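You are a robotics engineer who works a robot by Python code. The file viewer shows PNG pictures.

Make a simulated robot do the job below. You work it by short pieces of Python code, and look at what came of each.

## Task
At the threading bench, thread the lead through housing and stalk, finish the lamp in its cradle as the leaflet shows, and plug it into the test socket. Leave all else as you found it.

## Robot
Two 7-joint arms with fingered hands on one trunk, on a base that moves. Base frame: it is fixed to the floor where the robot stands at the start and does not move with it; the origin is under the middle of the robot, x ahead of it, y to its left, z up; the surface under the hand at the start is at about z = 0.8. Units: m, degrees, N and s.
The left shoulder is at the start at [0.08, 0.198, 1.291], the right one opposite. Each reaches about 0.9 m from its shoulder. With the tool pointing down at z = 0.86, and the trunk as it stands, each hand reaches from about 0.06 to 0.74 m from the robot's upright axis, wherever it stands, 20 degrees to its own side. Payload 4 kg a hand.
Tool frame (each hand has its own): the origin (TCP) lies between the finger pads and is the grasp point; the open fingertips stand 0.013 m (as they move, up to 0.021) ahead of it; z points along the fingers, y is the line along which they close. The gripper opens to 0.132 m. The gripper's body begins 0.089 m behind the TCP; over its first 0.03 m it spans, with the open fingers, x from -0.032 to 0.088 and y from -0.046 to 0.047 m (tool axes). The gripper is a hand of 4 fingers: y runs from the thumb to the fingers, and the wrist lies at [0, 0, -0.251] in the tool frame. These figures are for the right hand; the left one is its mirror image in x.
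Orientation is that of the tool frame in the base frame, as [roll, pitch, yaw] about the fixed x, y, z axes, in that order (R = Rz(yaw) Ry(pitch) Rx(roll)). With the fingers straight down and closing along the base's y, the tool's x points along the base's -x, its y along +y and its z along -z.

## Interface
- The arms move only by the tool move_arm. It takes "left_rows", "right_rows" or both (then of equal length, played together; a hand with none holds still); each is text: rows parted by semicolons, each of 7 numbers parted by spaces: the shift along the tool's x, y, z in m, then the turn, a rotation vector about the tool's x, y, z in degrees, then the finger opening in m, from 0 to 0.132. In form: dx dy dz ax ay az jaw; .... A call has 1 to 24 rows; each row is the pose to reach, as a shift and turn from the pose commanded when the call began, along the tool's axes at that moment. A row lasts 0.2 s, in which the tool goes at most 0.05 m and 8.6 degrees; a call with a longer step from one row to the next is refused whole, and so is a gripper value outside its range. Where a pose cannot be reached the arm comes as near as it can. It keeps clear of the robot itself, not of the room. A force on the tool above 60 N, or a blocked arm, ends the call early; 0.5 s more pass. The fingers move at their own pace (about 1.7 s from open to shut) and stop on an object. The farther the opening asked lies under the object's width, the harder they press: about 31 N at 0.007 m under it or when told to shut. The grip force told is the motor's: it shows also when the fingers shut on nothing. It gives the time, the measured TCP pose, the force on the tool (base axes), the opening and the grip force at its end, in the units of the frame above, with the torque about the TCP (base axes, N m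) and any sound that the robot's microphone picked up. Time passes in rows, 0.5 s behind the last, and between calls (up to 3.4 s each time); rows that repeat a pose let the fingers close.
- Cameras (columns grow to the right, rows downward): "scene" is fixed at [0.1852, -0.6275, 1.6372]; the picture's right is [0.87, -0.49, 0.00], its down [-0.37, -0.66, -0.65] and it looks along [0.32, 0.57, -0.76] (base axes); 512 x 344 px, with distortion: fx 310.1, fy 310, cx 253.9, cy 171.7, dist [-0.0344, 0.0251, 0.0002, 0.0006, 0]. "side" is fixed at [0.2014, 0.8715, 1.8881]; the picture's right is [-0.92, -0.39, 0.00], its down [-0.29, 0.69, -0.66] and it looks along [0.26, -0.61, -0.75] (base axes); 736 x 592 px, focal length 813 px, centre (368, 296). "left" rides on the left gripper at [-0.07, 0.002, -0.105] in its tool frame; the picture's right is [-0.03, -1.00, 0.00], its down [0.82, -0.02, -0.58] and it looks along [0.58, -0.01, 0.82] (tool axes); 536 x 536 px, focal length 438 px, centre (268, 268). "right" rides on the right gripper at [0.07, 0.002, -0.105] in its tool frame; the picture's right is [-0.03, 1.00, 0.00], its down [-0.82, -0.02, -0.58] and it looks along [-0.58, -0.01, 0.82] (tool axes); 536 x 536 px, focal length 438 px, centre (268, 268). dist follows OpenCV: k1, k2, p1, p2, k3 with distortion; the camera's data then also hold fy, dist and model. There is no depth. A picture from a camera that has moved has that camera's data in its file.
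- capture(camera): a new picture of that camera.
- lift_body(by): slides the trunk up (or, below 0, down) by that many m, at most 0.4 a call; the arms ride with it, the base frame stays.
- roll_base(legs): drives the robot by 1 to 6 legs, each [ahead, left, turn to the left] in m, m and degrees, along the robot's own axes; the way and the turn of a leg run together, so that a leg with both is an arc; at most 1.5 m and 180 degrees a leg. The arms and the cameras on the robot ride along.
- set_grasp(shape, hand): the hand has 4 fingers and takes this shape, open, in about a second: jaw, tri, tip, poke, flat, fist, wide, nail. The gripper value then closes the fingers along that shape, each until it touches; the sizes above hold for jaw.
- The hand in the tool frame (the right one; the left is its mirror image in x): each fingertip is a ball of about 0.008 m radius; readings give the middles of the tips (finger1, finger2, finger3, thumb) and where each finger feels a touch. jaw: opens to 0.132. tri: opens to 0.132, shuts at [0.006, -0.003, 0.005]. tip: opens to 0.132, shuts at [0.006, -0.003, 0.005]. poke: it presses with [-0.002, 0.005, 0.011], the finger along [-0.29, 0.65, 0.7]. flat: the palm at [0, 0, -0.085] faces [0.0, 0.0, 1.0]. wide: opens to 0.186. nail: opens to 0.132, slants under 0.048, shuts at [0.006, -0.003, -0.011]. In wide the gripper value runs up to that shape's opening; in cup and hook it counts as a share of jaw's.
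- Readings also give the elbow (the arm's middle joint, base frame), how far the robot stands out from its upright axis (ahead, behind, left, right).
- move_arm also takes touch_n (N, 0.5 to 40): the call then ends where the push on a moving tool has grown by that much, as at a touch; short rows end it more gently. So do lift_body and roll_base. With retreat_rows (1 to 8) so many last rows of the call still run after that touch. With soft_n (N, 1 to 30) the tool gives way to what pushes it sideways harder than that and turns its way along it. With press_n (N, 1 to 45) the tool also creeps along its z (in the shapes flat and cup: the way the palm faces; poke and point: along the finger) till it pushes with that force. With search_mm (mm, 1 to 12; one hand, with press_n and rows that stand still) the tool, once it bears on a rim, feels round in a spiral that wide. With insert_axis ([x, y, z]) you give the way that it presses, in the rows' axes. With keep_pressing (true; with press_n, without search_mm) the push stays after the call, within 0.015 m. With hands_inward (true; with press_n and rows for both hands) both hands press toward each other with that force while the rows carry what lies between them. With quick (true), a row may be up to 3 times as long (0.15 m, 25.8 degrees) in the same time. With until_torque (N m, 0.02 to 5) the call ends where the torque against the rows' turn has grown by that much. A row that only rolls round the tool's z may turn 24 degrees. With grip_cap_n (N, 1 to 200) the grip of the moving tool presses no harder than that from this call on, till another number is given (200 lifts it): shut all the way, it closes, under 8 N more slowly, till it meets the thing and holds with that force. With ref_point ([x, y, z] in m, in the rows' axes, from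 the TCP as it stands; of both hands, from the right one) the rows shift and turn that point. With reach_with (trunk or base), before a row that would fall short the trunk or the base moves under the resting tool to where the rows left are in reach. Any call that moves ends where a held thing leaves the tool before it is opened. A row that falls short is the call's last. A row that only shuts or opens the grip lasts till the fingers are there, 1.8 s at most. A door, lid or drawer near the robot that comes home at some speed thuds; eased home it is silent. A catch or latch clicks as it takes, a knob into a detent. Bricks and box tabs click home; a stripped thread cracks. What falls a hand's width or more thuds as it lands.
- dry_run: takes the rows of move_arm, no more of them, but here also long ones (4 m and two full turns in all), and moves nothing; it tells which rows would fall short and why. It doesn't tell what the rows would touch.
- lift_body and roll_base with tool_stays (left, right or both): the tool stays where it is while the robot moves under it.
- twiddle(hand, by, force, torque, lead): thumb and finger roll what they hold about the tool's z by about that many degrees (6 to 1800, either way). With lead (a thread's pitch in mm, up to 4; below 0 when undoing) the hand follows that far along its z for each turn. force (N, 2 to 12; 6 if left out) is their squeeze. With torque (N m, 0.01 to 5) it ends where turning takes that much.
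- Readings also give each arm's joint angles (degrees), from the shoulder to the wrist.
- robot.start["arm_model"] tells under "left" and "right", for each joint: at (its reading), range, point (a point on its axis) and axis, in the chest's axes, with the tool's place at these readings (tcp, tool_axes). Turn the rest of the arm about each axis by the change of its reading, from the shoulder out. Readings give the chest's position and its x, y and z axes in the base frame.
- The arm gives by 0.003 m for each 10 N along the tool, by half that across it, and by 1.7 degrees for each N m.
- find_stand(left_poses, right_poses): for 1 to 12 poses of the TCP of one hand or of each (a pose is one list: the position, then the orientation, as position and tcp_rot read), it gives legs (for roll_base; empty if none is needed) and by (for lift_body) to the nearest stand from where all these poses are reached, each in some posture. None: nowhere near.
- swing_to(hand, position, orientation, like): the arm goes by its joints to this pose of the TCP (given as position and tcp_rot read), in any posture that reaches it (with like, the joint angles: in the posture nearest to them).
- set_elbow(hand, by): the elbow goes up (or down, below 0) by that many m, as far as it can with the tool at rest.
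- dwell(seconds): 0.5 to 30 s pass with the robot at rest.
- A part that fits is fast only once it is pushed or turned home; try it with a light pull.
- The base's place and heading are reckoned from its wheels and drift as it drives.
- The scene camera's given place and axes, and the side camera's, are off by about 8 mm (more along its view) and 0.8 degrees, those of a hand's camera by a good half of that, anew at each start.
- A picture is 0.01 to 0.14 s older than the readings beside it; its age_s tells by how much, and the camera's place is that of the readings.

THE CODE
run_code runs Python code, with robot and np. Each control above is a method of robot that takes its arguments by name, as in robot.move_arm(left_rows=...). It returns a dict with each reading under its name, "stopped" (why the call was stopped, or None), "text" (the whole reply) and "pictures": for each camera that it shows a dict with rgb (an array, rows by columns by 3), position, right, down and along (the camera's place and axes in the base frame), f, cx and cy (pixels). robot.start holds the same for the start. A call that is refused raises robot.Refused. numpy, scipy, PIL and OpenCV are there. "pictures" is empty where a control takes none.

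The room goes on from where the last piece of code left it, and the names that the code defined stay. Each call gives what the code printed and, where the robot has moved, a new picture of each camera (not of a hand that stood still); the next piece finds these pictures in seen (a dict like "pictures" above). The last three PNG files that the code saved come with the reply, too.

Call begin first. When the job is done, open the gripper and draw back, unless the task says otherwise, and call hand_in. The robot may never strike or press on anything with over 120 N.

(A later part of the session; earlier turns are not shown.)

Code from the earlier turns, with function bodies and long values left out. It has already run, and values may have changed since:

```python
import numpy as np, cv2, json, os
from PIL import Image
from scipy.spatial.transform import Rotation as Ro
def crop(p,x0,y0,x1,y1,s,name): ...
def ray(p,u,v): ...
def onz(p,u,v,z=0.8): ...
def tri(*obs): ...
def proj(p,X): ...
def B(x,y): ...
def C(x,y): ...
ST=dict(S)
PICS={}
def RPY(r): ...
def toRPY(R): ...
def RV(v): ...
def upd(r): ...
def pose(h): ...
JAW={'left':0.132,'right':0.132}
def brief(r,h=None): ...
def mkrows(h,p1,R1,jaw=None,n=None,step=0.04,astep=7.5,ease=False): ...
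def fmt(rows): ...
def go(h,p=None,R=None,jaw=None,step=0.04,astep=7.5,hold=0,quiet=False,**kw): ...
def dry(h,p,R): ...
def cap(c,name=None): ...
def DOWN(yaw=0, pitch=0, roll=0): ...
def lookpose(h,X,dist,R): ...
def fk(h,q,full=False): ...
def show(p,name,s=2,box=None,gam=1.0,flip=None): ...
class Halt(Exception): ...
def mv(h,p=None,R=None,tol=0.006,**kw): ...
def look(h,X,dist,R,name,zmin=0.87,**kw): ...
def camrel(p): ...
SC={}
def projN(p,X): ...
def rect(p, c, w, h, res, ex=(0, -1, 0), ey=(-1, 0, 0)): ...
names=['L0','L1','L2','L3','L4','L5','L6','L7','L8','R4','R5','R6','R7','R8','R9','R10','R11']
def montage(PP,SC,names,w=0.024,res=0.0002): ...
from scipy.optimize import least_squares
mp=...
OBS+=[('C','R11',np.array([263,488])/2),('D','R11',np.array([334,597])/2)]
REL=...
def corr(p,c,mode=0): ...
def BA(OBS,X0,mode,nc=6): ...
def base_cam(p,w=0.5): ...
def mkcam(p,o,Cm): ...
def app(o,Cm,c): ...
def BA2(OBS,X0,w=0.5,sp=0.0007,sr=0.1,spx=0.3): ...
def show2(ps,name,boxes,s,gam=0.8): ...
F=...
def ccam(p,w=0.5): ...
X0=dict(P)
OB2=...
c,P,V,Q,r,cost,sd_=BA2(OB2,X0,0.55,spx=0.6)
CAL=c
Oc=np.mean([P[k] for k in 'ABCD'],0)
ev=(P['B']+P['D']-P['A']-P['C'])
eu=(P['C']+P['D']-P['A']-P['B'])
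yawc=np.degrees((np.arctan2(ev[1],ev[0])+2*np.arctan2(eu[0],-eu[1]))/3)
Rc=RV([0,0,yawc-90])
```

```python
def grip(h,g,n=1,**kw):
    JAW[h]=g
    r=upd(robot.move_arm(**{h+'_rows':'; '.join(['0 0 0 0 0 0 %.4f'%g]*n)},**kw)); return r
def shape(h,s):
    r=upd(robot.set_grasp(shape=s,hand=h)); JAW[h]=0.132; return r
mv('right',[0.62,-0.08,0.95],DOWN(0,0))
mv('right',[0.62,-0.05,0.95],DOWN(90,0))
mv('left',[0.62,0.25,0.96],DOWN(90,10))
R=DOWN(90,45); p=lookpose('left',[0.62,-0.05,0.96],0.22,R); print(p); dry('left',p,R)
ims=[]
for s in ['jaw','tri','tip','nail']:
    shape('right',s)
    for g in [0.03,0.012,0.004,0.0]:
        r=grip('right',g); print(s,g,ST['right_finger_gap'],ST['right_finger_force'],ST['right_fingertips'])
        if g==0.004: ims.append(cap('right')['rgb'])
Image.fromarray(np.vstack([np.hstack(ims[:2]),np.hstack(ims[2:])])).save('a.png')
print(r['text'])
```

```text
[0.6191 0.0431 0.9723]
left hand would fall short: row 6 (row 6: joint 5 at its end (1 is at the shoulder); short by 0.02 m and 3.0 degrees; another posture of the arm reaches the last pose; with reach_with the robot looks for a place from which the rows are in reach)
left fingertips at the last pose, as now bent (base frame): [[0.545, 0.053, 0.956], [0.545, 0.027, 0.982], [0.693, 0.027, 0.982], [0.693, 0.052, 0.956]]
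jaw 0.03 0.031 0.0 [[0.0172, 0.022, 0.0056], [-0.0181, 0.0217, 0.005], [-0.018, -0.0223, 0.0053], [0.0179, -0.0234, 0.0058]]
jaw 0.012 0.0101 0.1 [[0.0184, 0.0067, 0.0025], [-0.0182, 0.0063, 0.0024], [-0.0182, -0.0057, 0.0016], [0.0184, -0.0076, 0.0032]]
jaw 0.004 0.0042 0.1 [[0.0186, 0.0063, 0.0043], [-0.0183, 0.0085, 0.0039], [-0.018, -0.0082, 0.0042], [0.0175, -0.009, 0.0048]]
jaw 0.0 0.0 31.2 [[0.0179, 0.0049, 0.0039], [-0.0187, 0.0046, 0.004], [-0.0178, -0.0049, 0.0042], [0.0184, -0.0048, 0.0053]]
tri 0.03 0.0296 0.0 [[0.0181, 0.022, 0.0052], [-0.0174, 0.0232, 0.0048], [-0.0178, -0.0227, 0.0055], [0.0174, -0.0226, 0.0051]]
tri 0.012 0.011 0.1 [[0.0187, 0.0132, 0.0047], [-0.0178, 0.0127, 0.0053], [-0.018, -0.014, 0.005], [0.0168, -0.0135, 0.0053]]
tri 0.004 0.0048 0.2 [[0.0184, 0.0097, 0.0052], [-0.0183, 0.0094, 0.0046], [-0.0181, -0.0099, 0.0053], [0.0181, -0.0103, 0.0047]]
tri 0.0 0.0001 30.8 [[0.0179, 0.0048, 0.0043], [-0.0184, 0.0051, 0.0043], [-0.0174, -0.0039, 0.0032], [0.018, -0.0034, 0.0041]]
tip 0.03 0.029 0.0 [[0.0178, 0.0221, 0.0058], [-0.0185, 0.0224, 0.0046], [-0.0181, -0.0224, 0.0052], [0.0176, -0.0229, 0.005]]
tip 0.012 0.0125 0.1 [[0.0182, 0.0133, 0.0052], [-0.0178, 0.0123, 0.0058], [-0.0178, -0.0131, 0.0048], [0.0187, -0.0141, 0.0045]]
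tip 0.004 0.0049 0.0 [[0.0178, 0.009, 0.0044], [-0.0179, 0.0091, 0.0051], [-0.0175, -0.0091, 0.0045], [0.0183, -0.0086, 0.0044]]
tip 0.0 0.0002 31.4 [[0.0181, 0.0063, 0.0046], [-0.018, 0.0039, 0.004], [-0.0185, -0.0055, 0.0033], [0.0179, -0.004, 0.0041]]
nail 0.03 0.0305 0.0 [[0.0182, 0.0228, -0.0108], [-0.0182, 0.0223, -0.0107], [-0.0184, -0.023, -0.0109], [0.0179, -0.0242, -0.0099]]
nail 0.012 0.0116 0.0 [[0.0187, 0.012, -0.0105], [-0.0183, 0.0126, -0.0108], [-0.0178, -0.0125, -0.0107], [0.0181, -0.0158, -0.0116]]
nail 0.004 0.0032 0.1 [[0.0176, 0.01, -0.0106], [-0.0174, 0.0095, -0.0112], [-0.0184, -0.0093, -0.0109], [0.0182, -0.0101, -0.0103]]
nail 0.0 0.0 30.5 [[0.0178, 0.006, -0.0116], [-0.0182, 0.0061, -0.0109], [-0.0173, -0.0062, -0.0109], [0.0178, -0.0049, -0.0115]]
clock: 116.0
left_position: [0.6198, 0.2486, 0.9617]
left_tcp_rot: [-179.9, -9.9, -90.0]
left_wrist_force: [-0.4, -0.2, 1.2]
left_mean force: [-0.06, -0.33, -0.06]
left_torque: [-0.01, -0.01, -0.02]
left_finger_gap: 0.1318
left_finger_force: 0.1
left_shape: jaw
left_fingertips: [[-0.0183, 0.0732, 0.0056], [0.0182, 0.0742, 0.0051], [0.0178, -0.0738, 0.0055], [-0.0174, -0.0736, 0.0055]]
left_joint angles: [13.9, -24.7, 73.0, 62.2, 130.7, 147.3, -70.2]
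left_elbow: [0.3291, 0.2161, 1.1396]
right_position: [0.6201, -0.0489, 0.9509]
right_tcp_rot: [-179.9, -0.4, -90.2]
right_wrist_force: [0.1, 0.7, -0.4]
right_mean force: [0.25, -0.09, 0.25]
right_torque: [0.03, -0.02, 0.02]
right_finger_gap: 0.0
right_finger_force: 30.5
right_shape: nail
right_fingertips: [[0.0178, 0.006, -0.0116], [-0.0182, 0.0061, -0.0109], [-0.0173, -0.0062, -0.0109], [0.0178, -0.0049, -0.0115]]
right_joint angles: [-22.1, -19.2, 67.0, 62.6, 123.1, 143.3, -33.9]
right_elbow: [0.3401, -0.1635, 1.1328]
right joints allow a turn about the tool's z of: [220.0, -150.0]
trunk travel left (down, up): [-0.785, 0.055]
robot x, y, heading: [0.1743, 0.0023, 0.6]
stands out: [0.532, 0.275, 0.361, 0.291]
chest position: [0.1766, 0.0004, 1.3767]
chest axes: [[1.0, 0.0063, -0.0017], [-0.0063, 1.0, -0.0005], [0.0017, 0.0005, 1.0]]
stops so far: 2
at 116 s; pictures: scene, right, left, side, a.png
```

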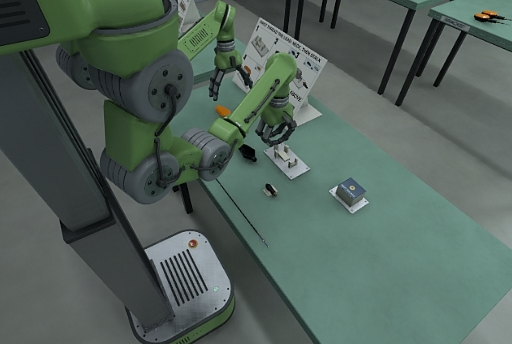

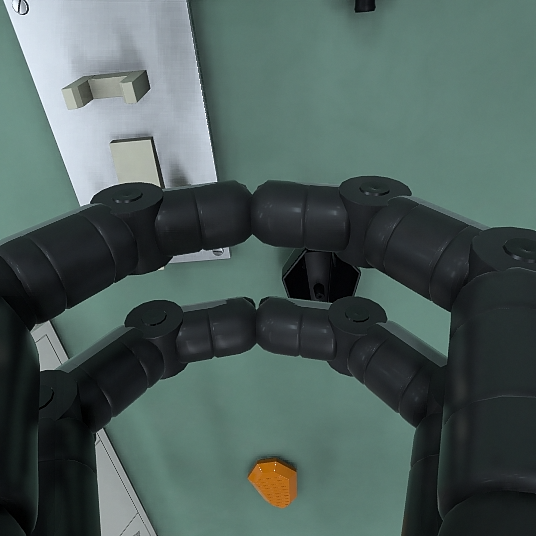

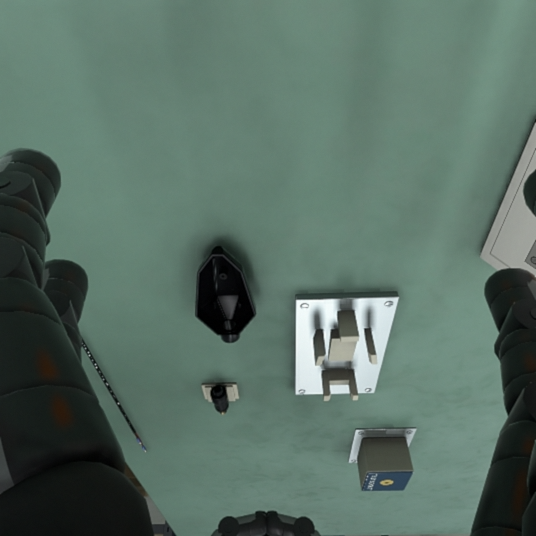

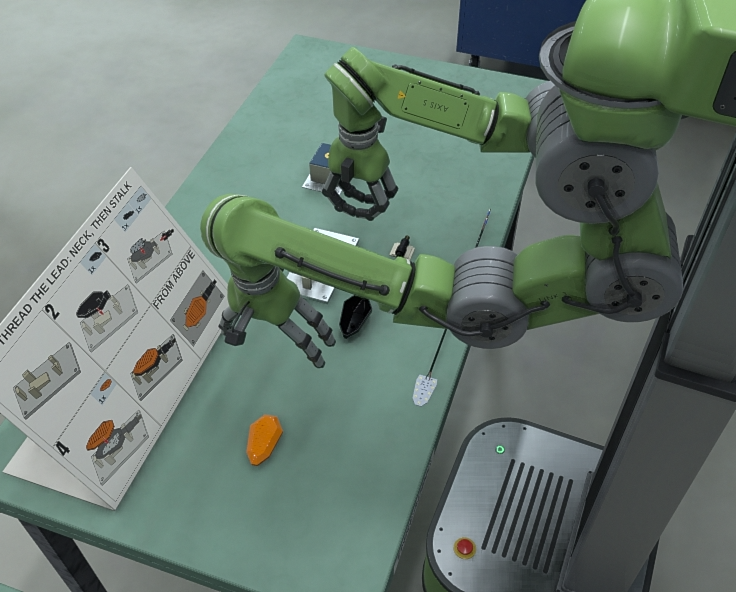

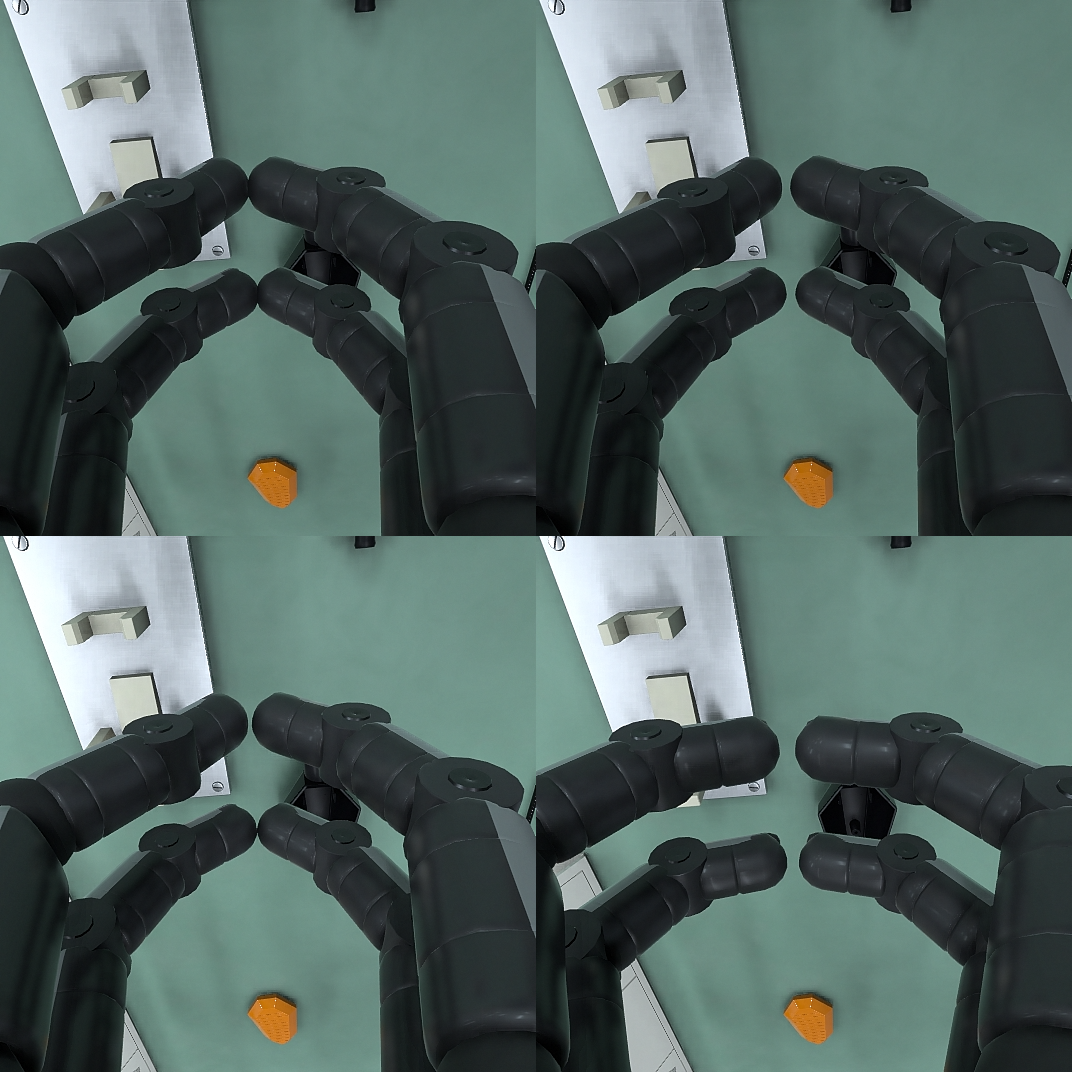

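```python
grip('right',0.012)
mv('right',[0.62,0.0,0.93],DOWN(90,20))
R=DOWN(90,32); p=lookpose('left',[0.62,0.0,0.935],0.22,R); print(p); dry('left',p,R)
mv('left',p,R)
ims=[]
def zc(p,X,w,s):
    u,v=proj(ccam(p),X).astype(int); im=np.pad(p['rgb'],((w,w),(w,w),(0,0)))[v:v+2*w,u:u+2*w]
    return (255*(cv2.resize(np.ascontiguousarray(im),None,fx=s,fy=s,interpolation=cv2.INTER_CUBIC)/255.)**0.55).astype(np.uint8)
for s,gs in [('nail',[0.02,0.005]),('tip',[0.02,0.005])]:
    if s!='nail': shape('right',s)
    for g in gs:
        grip('right',g); pl=cap('left'); ims.append(zc(pl,pose('right')[0],90,3))
Image.fromarray(np.vstack([np.hstack(ims[:2]),np.hstack(ims[2:])])).save('a.png')
```

```text
[0.6191 0.088  0.9679]
every row is in reach
left fingertips at the last pose, as now bent (base frame): [[0.546, 0.101, 0.954], [0.545, 0.07, 0.973], [0.693, 0.07, 0.973], [0.694, 0.101, 0.954]]
at 127 s; pictures: scene, right, left, side, a.png
```

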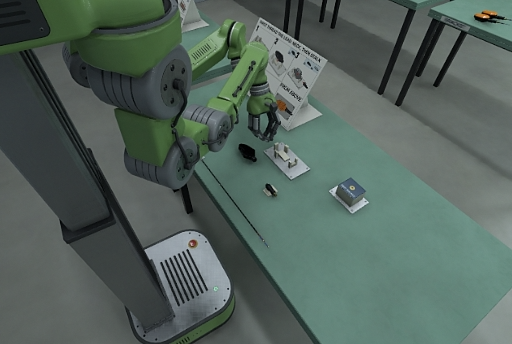

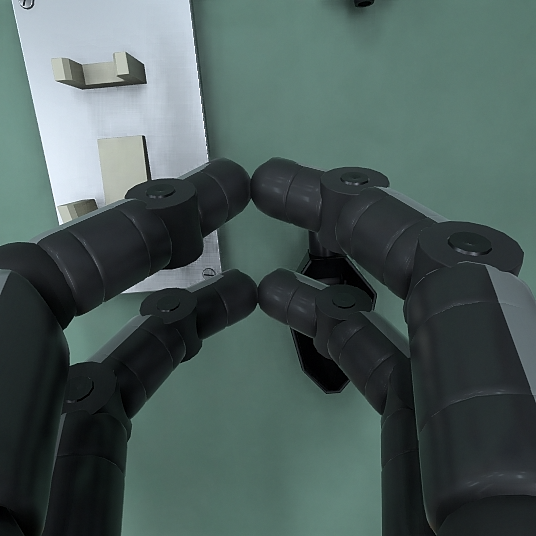

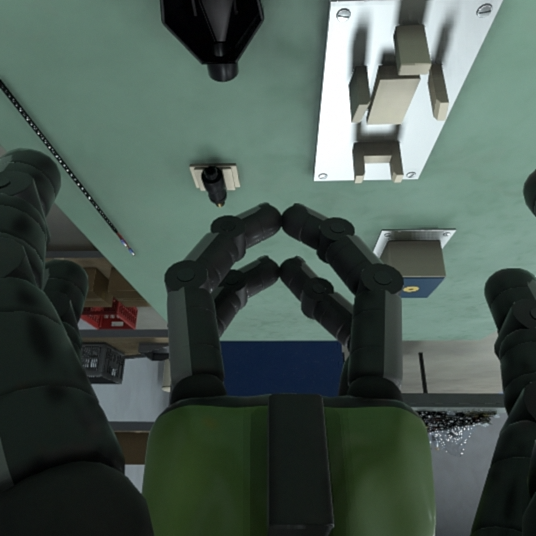

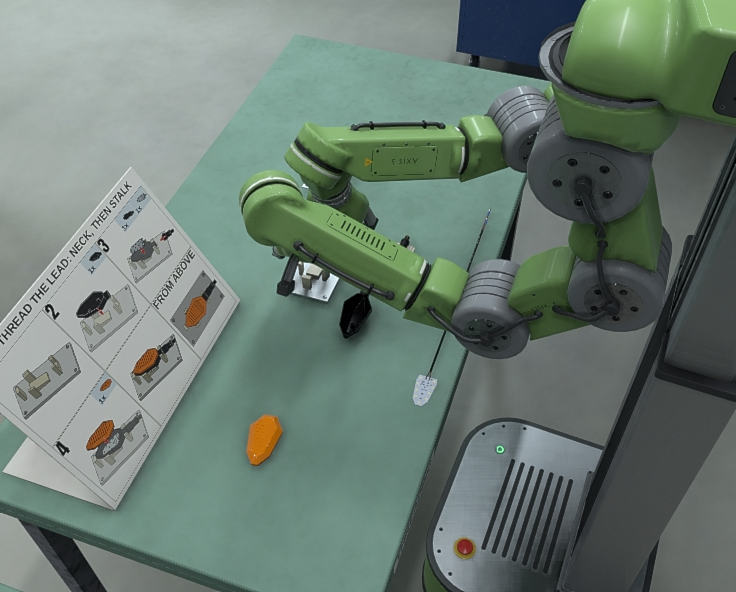

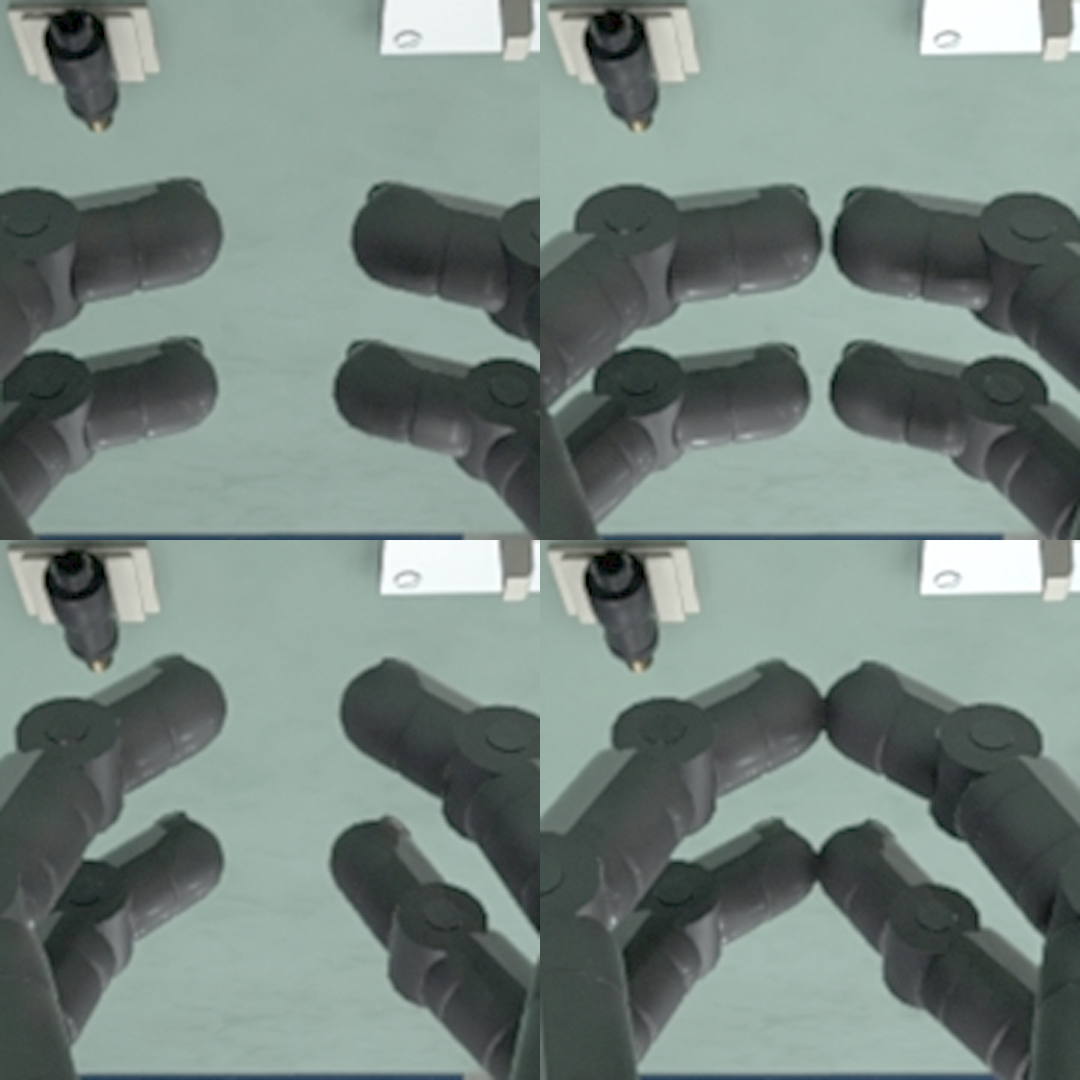

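```python
mv('left',[0.62,0.22,0.95],DOWN(90,0))
mv('right',[0.63,-0.22,0.93],DOWN(90,0))
shape('right','jaw')
r=upd(robot.roll_base(legs=[[-0.075,0,0]])); brief(r); print(ST['robot x, y, heading'],ST['chest position'])
q=ccam(PICS['L11'])
bd=[(560,402),(606,401),(636,441),(654,583),(647,623),(528,628),(518,588),(531,444)]
Bw=np.array([onz(q,x/2,y/2,0.802) for x,y in bd]); print(Bw)
for n,xy in dict(hole=(584,494),dot=(584,458),solderR=(575,606),solderB=(599,605),sheath=(589,667),c1=(593,860),c2=(597,1070)).items(): print(n,onz(q,xy[0]/2,xy[1]/2,0.8025))
q=Q['R3']
for n,xy in dict(tip=(292,142),b1=(288,255),b1e=(283,388),t2=(288,448),b2=(285,552),b2e=(280,678),sh=(254,872),l=(262,320),r=(309,320),sl=(226,950),sr=(275,950),wl=(243,560),wr=(305,560)).items(): print(n,onz(q,390+xy[0]/7,215+xy[1]/7,0.8025))
print(onz(q,416.5,530,0.8025))
```

```text
left p [0.5386, 0.2215, 0.9489] r [-179.8, -0.3, -89.9] F [0.8, -0.6, 0.3] T [0.0, -0.01, -0.01] gap 0.1318 gf 0.0 j [3.5, -25.7, 69.0, 67.4, 123.5, 143.8, -60.5]
right p [0.5494, -0.2207, 0.9313] r [-179.9, 0.0, -89.7] F [-0.7, 0.5, -0.4] T [0.02, -0.01, -0.02] gap 0.1319 gf 0.1 j [3.9, -24.7, 68.5, 63.2, 128.7, 136.5, -55.2]
  t 133.1 stopped None {'stops so far': 2}
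[0.0959, 0.0008, 0.6] [0.0938, -0.0015, 1.375]
[[0.4178 0.1822 0.802 ]
 [0.4284 0.1827 0.802 ]
 [0.4359 0.1735 0.802 ]
 [0.4428 0.1375 0.802 ]
 [0.4418 0.1264 0.802 ]
 [0.4118 0.1244 0.802 ]
 [0.409  0.1353 0.802 ]
 [0.4113 0.1721 0.802 ]]
hole [0.4243 0.1603 0.8025]
dot [0.4239 0.1692 0.8025]
solderR [0.4234 0.131  0.8025]
solderB [0.4294 0.1314 0.8025]
sheath [0.4277 0.1139 0.8025]
c1 [0.4318 0.0528 0.8025]
c2 [ 0.4371 -0.028   0.8025]
tip [ 0.4549 -0.2943  0.8025]
b1 [ 0.4541 -0.2853  0.8025]
b1e [ 0.4532 -0.2743  0.8025]
t2 [ 0.4522 -0.2693  0.8025]
b2 [ 0.4513 -0.2603  0.8025]
b2e [ 0.4504 -0.249   0.8025]
sh [ 0.4504 -0.2309  0.8025]
l [ 0.4554 -0.28    0.8025]
r [ 0.4519 -0.2799  0.8025]
sl [ 0.4519 -0.2234  0.8025]
sr [ 0.4478 -0.2233  0.8025]
wl [ 0.4546 -0.2597  0.8025]
wr [ 0.4497 -0.2595  0.8025]
[ 0.4391 -0.071   0.8025]
at 133 s; pictures: scene, right, left, side
```

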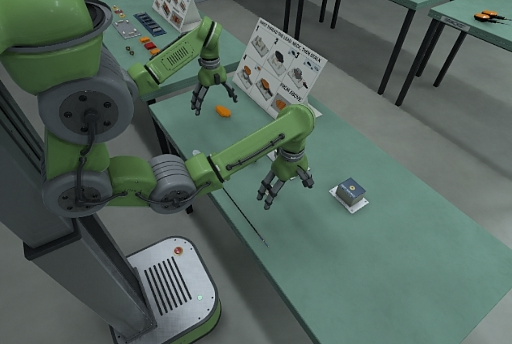

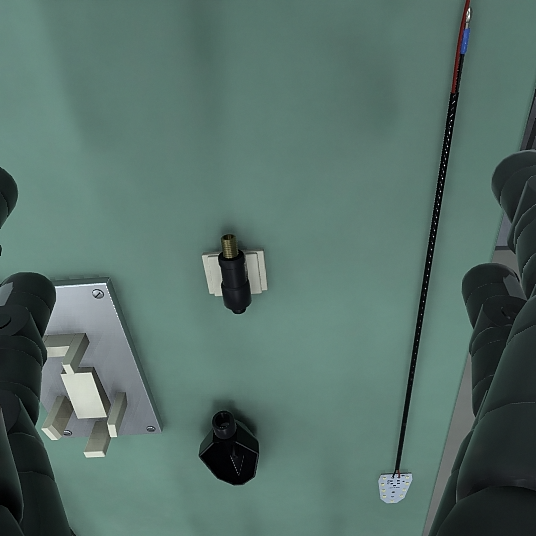

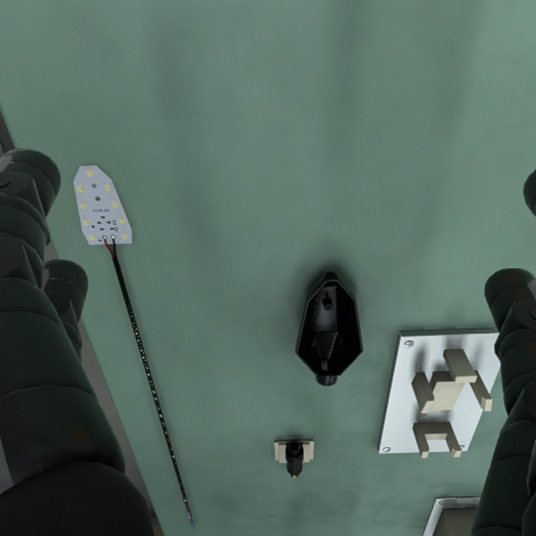

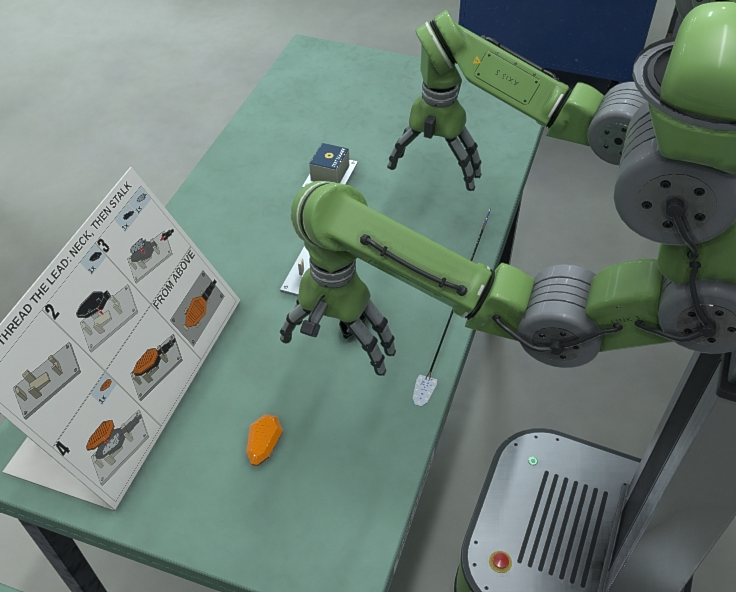

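```python
LM={k:P[k].copy() for k in 'ABCD'}
def hp(im):
    g=cv2.cvtColor(im,cv2.COLOR_RGB2GRAY).astype(np.float32); g=np.log(g+20)
    return cv2.GaussianBlur(g,(0,0),1.2)-cv2.GaussianBlur(g,(0,0),5)
TPL={}
for k in 'ABCD':
    ts=[hp(rect(Q[n],LM[k],0.016,0.016,0.0002))[16:-16,16:-16] for kk,n,uv in OBS if kk==k and n not in('L5','R5','R11','R4','R8')]
    TPL[k]=np.mean([t/t.std() for t in ts],0).astype(np.float32)
def findlm(q,k,w=0.026):
    u,v=proj(q,LM[k])
    if not(6<u<530 and 6<v<530) or (LM[k]-q['position'])@q['along']<0: return None,0
    im=hp(rect(q,LM[k],w,w,0.0002)); m=cv2.matchTemplate(im,TPL[k],cv2.TM_CCOEFF_NORMED)
    _,s,_,(x,y)=cv2.minMaxLoc(m); c=(m.shape[0]-1)/2
    return proj(q,LM[k]+np.array([-(y-c),-(x-c),0])*0.0002),s
def reg(p,extra=(),thr=0.6,sp=0.001,sr=0.12,verb=True,keys=None):
    q=ccam(p); ob=list(extra)
    for k in (keys or LM):
        uv,s=findlm(q,k)
        if s>thr: ob.append((LM[k],uv,k,s))
    if not ob:
        if verb: print('no landmarks')
        return q
    o,Cm=q['position'],np.array([q['right'],q['down'],q['along']]).T
    def res(x):
        qq=mkcam(p,*app(o,Cm,x)); return np.concatenate([(proj(qq,b[0])-b[1])/0.4 for b in ob]+[x/np.array([sp]*3+[sr]*3)])
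    s=least_squares(res,np.zeros(6),x_scale='jac',loss='soft_l1',f_scale=2)
    q2=mkcam(p,*app(o,Cm,s.x))
    if verb: print('reg',[(b[2],round(b[3],2)) for b in ob if len(b)>2],'shift',((q2['position']-o)*1000).round(1),'rot',s.x[3:].round(2),'res',(s.fun[:-6]*0.4).round(1))
    return q2
_ccam0=ccam
for n in ['L3','R7','R9']: reg(PICS[n])
a=cap('left');b=cap('right');reg(a,sp=0.003);reg(b,sp=0.003)
Image.fromarray(np.hstack([np.clip(TPL[k]*40+128,0,255).astype(np.uint8) for k in TPL])).resize((768,192)).save('a.png')
```

```text
reg [('A', 0.66), ('B', 0.7), ('C', 0.88), ('D', 0.88)] shift [ 0.1 -0.1 -0.1] rot [-0.05 -0.01  0.04] res [ 0.2 -0.2 -0.2  0.1 -0.1 -0.   0.1  0.1]
reg [('A', 0.61), ('C', 0.63), ('D', 0.71)] shift [ 0.1 -0.4  0.8] rot [ 0.02 -0.   -0.02] res [-0.   0.   0.1 -0.2 -0.1  0.2]
reg [('B', 0.68), ('C', 0.73), ('D', 0.84)] shift [ 0.4 -0.2 -0.8] rot [ 0.03 -0.03  0.02] res [-0.2 -0.  -0.   0.   0.1 -0. ]
no landmarks
no landmarks
at 133 s; pictures: a.png
```

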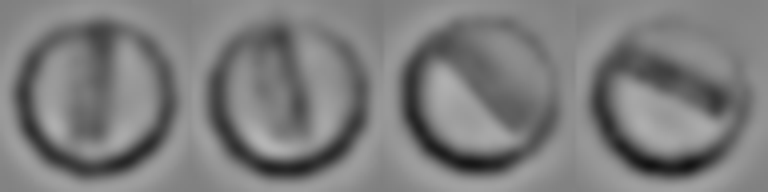

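```python
qa,qb=ccam(a),ccam(b)
for q in (qa,qb): print([(k,findlm(q,k,0.04)) for k in 'ABCD'],[proj(q,LM[k]) for k in 'ABCD'])
cols=montage({'a':qa,'b':qb},LM,['a','b'],w=0.04)
Image.fromarray(np.hstack(cols)).save('a.png')
```

```text
[('A', (array([408.8741, 344.479 ]), 0.5724481344223022)), ('B', (array([501.6402, 352.7231]), 0.3898415267467499)), ('C', (array([386.9538, 449.5356]), 0.594388484954834)), ('D', (array([461.9287, 447.3847]), 0.4260241985321045))] [array([409.8604, 344.4953]), array([502.5427, 341.6472]), array([387.3615, 450.1128]), array([461.7248, 448.1922])]
[('A', (array([150.6957, 428.7715]), 0.5909298062324524)), ('B', (array([ 67.3133, 432.8575]), 0.5650026202201843)), ('C', (array([ 98.4151, 294.1491]), 0.4889737367630005)), ('D', (None, 0))] [array([149.8161, 429.7714]), array([ 66.0625, 434.1237]), array([ 96.5378, 294.8841]), array([-10.8489, 302.2463])]
at 133 s; pictures: a.png
```

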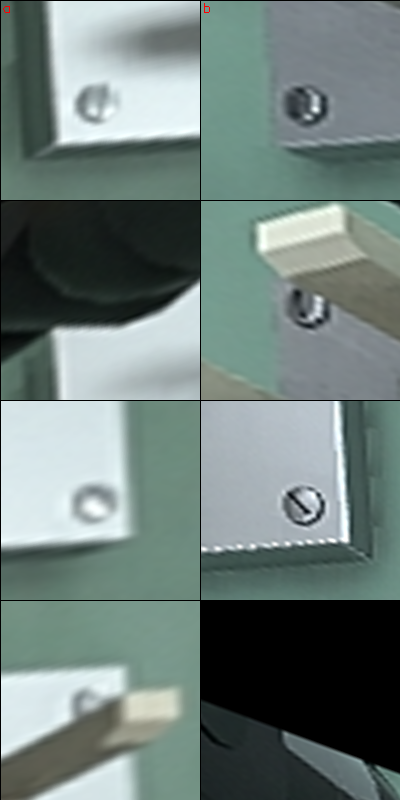

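```python
def toolcam(h):
    o,Cm=app(*REL[h],CAL[h]); return mkcam(dict(f=438.1,cx=268.,cy=268.),o,Cm)
def best(p):
    # best estimate of the tool pose for a hand picture (raw or registered camera)
    tc=toolcam(p['cam']); Ct=np.array([tc['right'],tc['down'],tc['along']]).T; Cm=np.array([p['right'],p['down'],p['along']]).T
    R=Cm@Ct.T; return p['position']-R@tc['position'],R
def ov(q,name,pts=(),lines=(),circ=(),s=2,box=None,gam=0.7):
    box=box or (0,0,q['rgb'].shape[1],q['rgb'].shape[0])
    im=np.pad(q['rgb'],((300,300),(300,300),(0,0)))[box[1]+300:box[3]+300,box[0]+300:box[2]+300]
    im=cv2.resize(np.ascontiguousarray(im),None,fx=s,fy=s,interpolation=cv2.INTER_CUBIC)
    im=np.ascontiguousarray((255*(im/255.)**gam).astype(np.uint8))
    T=lambda X: tuple(int(round(t*16)) for t in (proj(q,X)-box[:2])*s-0.5)
    for X in pts: cv2.circle(im,T(X),40,(255,0,0),-1,cv2.LINE_AA,4)
    for L in lines:
        for A_,B_ in zip(L[:-1],L[1:]): cv2.line(im,T(A_),T(B_),(255,255,0),1,cv2.LINE_AA,4)
    for X,r_ in circ: cv2.circle(im,T(X),int(16*s*q['f']*r_/((X-q['position'])@q['along'])),(0,255,255),1,cv2.LINE_AA,4)
    if name: Image.fromarray(im).save(name)
    return im
def tips(q,h):
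    t,R=best(q); return [t+R@np.array(x) for x in ST[h+'_fingertips']]
mv('right',[0.56,-0.25,0.93],DOWN(90,0))
mv('left',[0.44,0.09,0.88],DOWN(93.8,0))
shape('left','nail'); grip('left',0.016)
mv('left',[0.430,0.08,0.82],DOWN(93.8,0),step=0.02); brief({}, 'left')
q=ccam(cap('left')); t,R=best(q); print(t,toRPY(R),ST['left_fingertips'])
ov(q,'a.png',circ=[(x,0.008) for x in tips(q,'left')],lines=[[t+R@[-0.06,0,t[2]-0.802],t+R@[0.1,0,t[2]-0.802]]])
```

```text
left p [0.4287, 0.0797, 0.819] r [-179.9, 0.3, -85.8] F [0.9, 0.1, 0.4] T [-0.01, 0.0, 0.01] gap 0.0149 gf 0.1 j [-25.7, -32.0, 40.2, 88.1, 139.5, 118.7, -10.7]
  t None stopped None 
[0.4288 0.0791 0.8185] [-179.9233    0.2348  -85.8783] [[-0.0182, 0.0161, -0.0111], [0.018, 0.0163, -0.0106], [0.0179, -0.0159, -0.0106], [-0.0181, -0.016, -0.0114]]
at 141 s; pictures: scene, right, left, side, a.png
```

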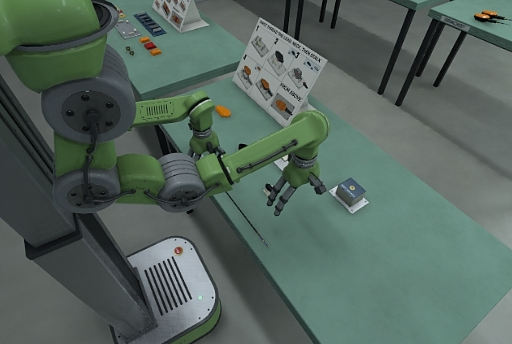

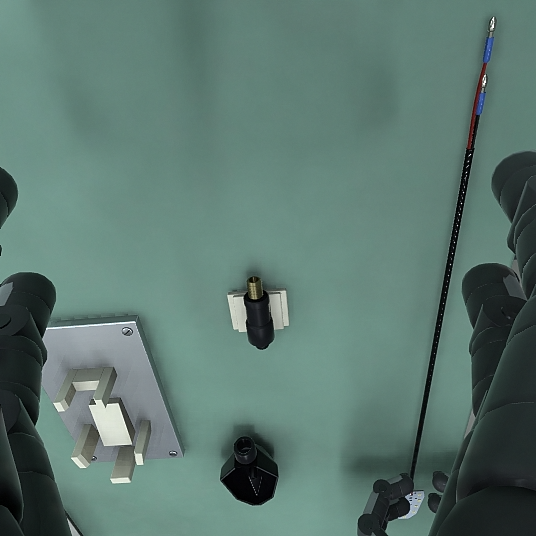

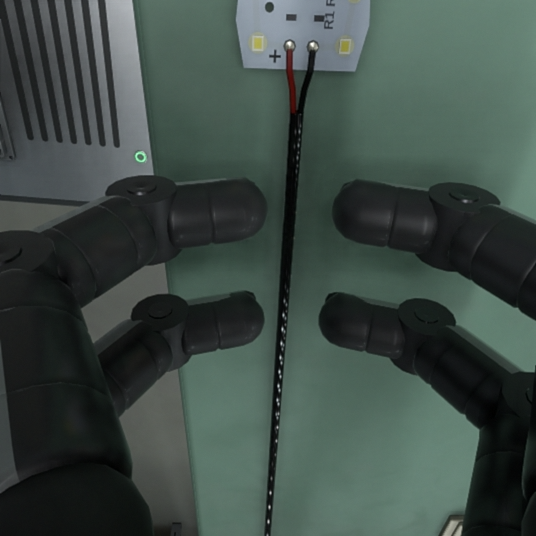

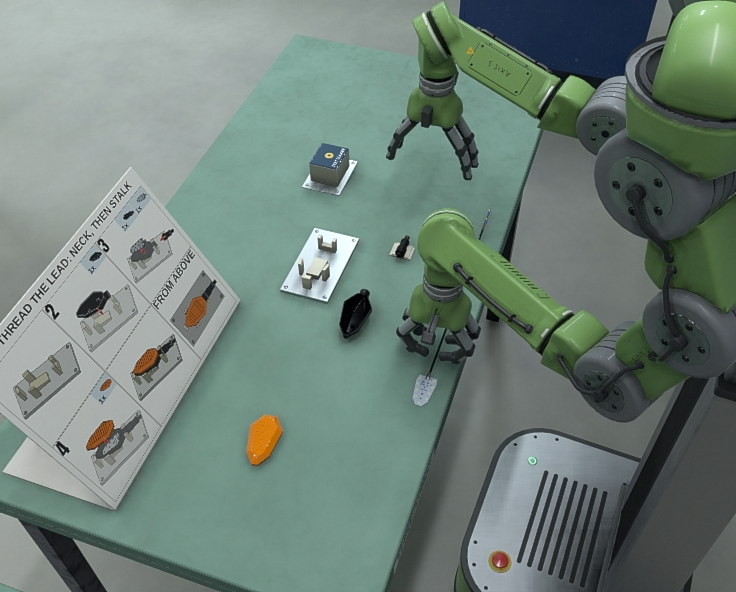

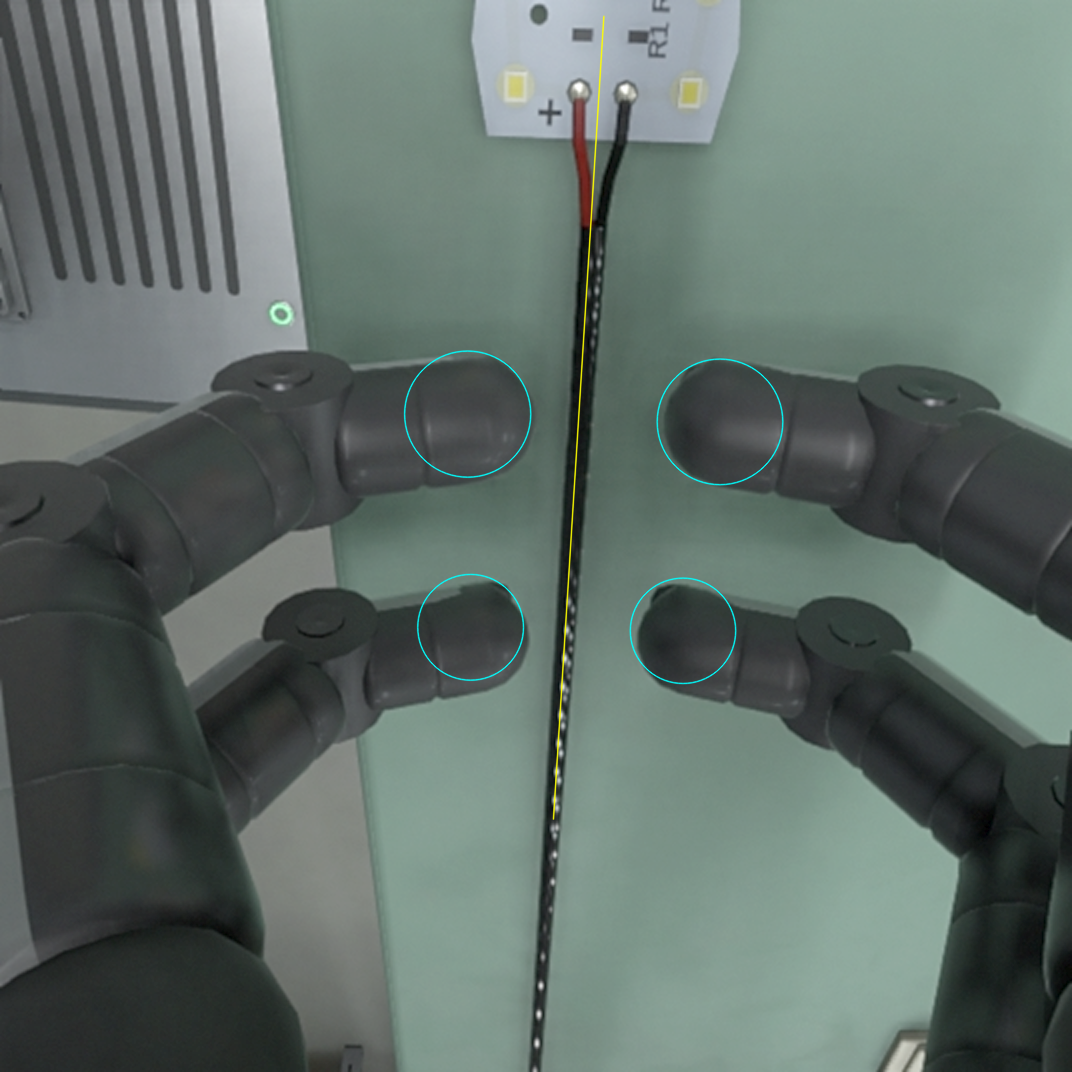

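```python
def rel(h,d=(0,0,0),rv=(0,0,0),n=None,step=0.01,jaw=None,hold=0,quiet=False,**kw):
    # shift (and turn) given along the base axes, relative to the commanded pose
    p0,R0=pose(h); dt=R0.T@np.array(d,float); rt=R0.T@np.array(rv,float)
    if jaw is not None: JAW[h]=jaw
    if n is None: n=max(1,int(np.ceil(max(np.linalg.norm(dt)/step,np.linalg.norm(rt)/5))))
    rows=[list(dt*i/n)+list(rt*i/n)+[JAW[h]] for i in range(1,n+1)]; rows+=[rows[-1]]*hold
    r=upd(robot.move_arm(**{h+'_rows':fmt(rows)},**kw))
    if not quiet or r['stopped']: brief(r,h)
    return r
r=rel('left',[0,0,-0.026],step=0.002,touch_n=2.5)
print(r['text'])
```

```text
left p [0.4291, 0.0798, 0.796] r [-179.8, 0.2, -85.8] F [0.3, -0.7, 1.3] T [-0.03, -0.01, 0.0] gap 0.0152 gf 0.0 j [-25.7, -30.2, 37.1, 86.4, 142.1, 114.0, -8.1]
  t 143.8 stopped stopped in row 12 (left hand): the force on the tool changed by as much as was asked; the commanded pose now lies on the row's line, as far along as the tool got {'left_touch': [None, None, [0.0176, -0.0159, -0.0021], None], "left joints allow a turn about the tool's z of": [170.0, -180.0], 'stops so far': 2, 'stopped in row 12 (left hand)': "the force on the tool changed by as much as was asked; the commanded pose now lies on the row's line, as far along as the tool got"}
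clock: 143.8
left_position: [0.4291, 0.0798, 0.796]
left_tcp_rot: [-179.8, 0.2, -85.8]
left_wrist_force: [0.3, -0.7, 1.3]
left_torque: [-0.03, -0.01, 0.0]
left_finger_gap: 0.0152
left_finger_force: 0.0
left_shape: nail
left_fingertips: [[-0.0182, 0.0161, -0.0111], [0.018, 0.0163, -0.0106], [0.0179, -0.0159, -0.0106], [-0.0181, -0.016, -0.0114]]
left_touch: [-, -, [0.0176, -0.0159, -0.0021], -]
left_joint angles: [-25.7, -30.2, 37.1, 86.4, 142.1, 114.0, -8.1]
left_elbow: [0.1524, 0.2098, 1.0686]
right_position: [0.5635, -0.2487, 0.9279]
right_tcp_rot: [179.8, 0.0, -90.1]
right_wrist_force: [-0.6, 0.9, -0.3]
right_torque: [-0.03, 0.01, 0.03]
right_finger_gap: 0.1319
right_finger_force: 0.0
right_shape: jaw
right_fingertips: [[0.0184, 0.074, 0.0047], [-0.0178, 0.0747, 0.0049], [-0.0183, -0.0749, 0.0048], [0.018, -0.0745, 0.0063]]
right_joint angles: [8.1, -21.3, 67.5, 60.2, 129.3, 135.6, -58.3]
right_elbow: [0.2609, -0.2079, 1.1277]
left joints allow a turn about the tool's z of: [170.0, -180.0]
trunk travel left (down, up): [-0.785, 0.055]
robot x, y, heading: [0.0971, 0.0002, 0.5]
stands out: [0.548, 0.275, 0.309, 0.347]
chest position: [0.0989, -0.0, 1.3758]
chest axes: [[1.0, 0.0063, -0.0015], [-0.0063, 1.0, 0.0003], [0.0015, -0.0003, 1.0]]
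stops so far: 2
stopped in row 12 (left hand): the force on the tool changed by as much as was asked; the commanded pose now lies on the row's line, as far along as the tool got
at 144 s; pictures: scene, left, side
```

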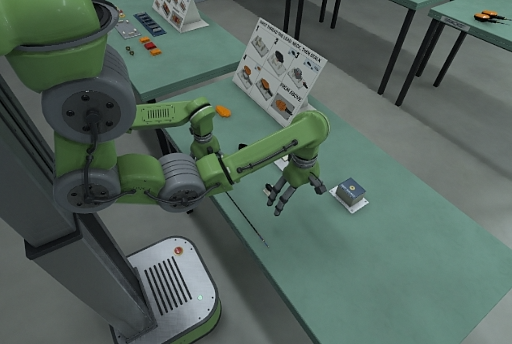

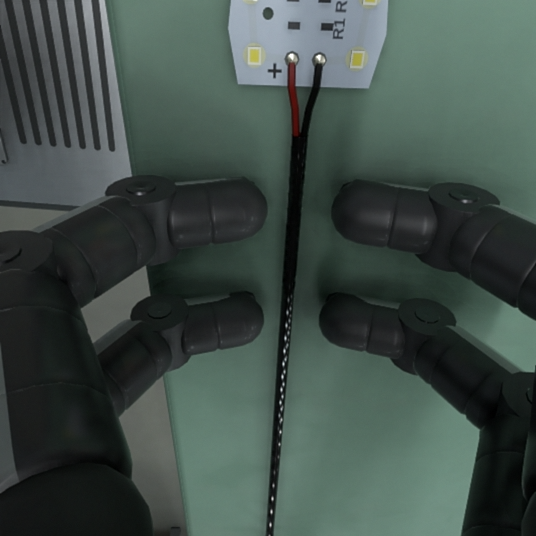

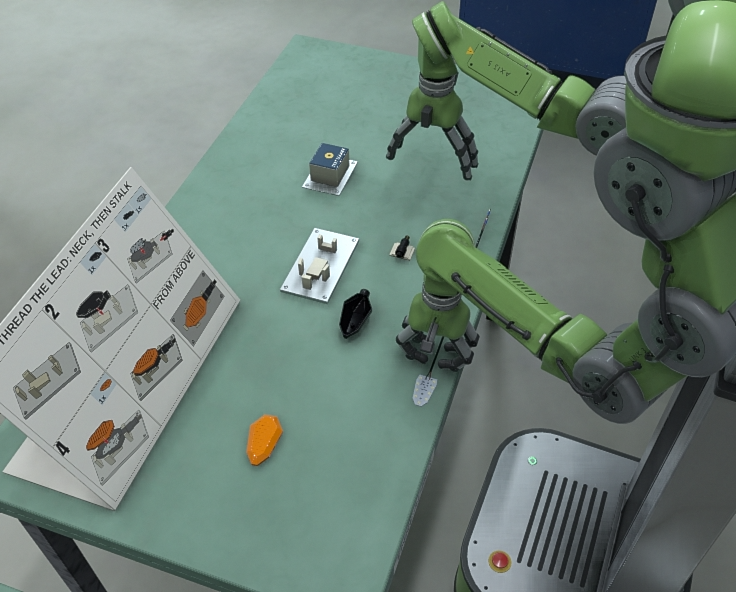

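```python
def tch(h): print('  tips',ST[h+'_fingertips'],'touch',LAST.get(h+'_touch'))
LAST={}
_upd0=upd
def upd(r):
    global LAST
    if 'clock' in r and 'left_position' in r: LAST=r
    for k,v in r.items():
        if k!='pictures': ST[k]=v
    return r
r=grip('left',0.016,n=4,press_n=3); brief(r,'left')
r=grip('left',0.0,n=6,press_n=3,grip_cap_n=5); brief(r,'left'); tch('left')
```

```text
left p [0.4289, 0.0797, 0.7958] r [-179.8, 0.1, -85.8] F [-0.4, -0.8, 2.9] T [-0.01, 0.01, 0.0] gap 0.0161 gf 0.0 j [-25.6, -30.1, 37.0, 86.4, 142.2, 113.9, -8.1]
  t 144.7 stopped None {'left_mean force': [0.07, 0.31, 2.47], 'left_touch': [[-0.0182, 0.0156, -0.0031], [0.018, 0.016, -0.003], [0.0187, -0.0162, -0.0029], [-0.0179, -0.0162, -0.0035]], 'right_mean force': [0.2, 0.31, 0.07], "left joints allow a turn about the tool's z of": [170.0, -180.0], 'stops so far': 2}
left p [0.4296, 0.0792, 0.7984] r [-179.8, 0.1, -85.8] F [-0.9, -0.5, 2.8] T [-0.02, 0.03, 0.0] gap 0.0 gf 4.8 j [-25.6, -30.2, 37.2, 86.4, 142.1, 114.2, -8.3]
  t 146.3 stopped None {'left_mean force': [-0.31, 0.25, 4.34], 'left_touch': [[-0.0183, 0.0067, -0.0021], [0.0184, 0.0071, -0.0022], [0.0184, -0.0073, -0.002], [-0.0169, -0.0034, -0.0015]], 'right_mean force': [-0.06, -0.06, 0.0], "left joints allow a turn about the tool's z of": [170.0, -180.0], 'stops so far': 2}
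  tips [[-0.0182, 0.0062, -0.0101], [0.0187, 0.0068, -0.0101], [0.0182, -0.0065, -0.009], [-0.018, -0.0075, -0.0103]] touch [[-0.0183, 0.0067, -0.0021], [0.0184, 0.0071, -0.0022], [0.0184, -0.0073, -0.002], [-0.0169, -0.0034, -0.0015]]
at 146 s; pictures: scene, left, side
```

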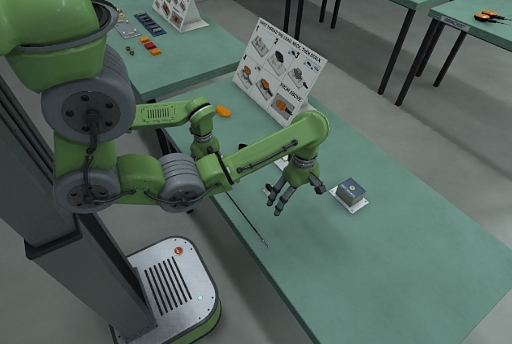

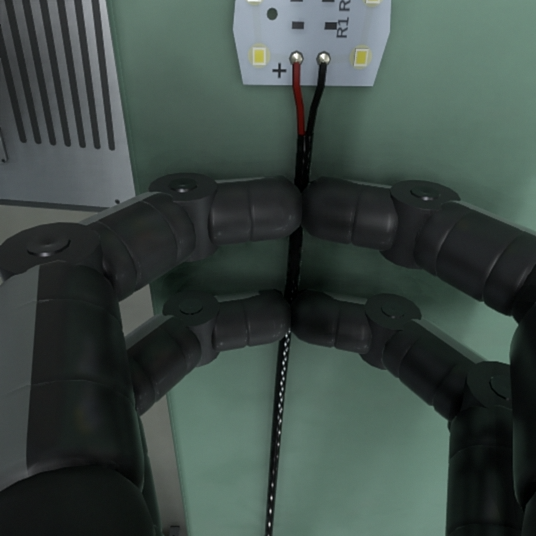

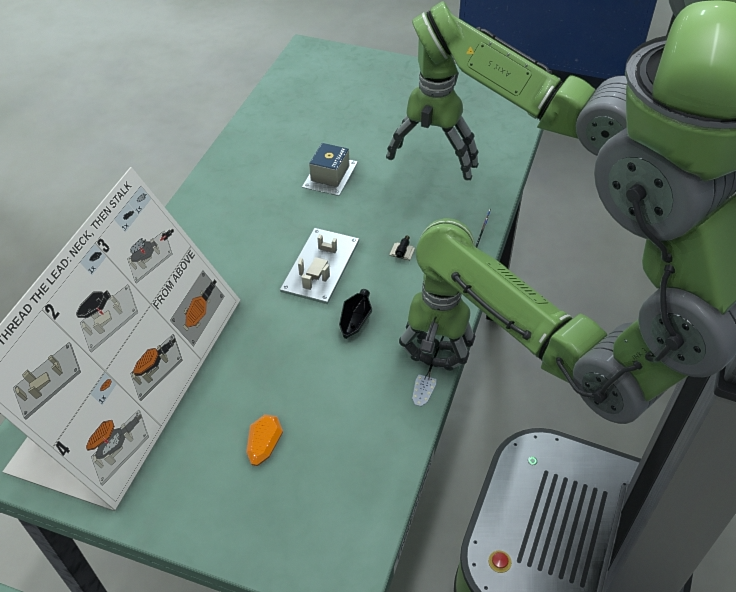

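```python
r=rel('left',[0,0,0.02],step=0.004); tch('left')
show(cap('left'),'a.png',gam=0.6); show(cap('right'),'b.png',box=(330,416,480,536),s=6,gam=0.6)
```

```text
left p [0.428, 0.0803, 0.8179] r [-179.8, 0.2, -85.8] F [-0.8, -0.6, -0.3] T [0.01, -0.01, -0.01] gap 0.0 gf 5.7 j [-25.6, -32.0, 40.0, 88.4, 139.6, 118.6, -10.7]
  t 147.6 stopped None {"left joints allow a turn about the tool's z of": [170.0, -180.0], 'stops so far': 2}
  tips [[-0.0182, 0.0062, -0.0101], [0.0187, 0.0068, -0.0101], [0.0182, -0.0065, -0.009], [-0.0179, -0.0072, -0.0086]] touch None
at 148 s; pictures: scene, left, side, a.png, b.png
```

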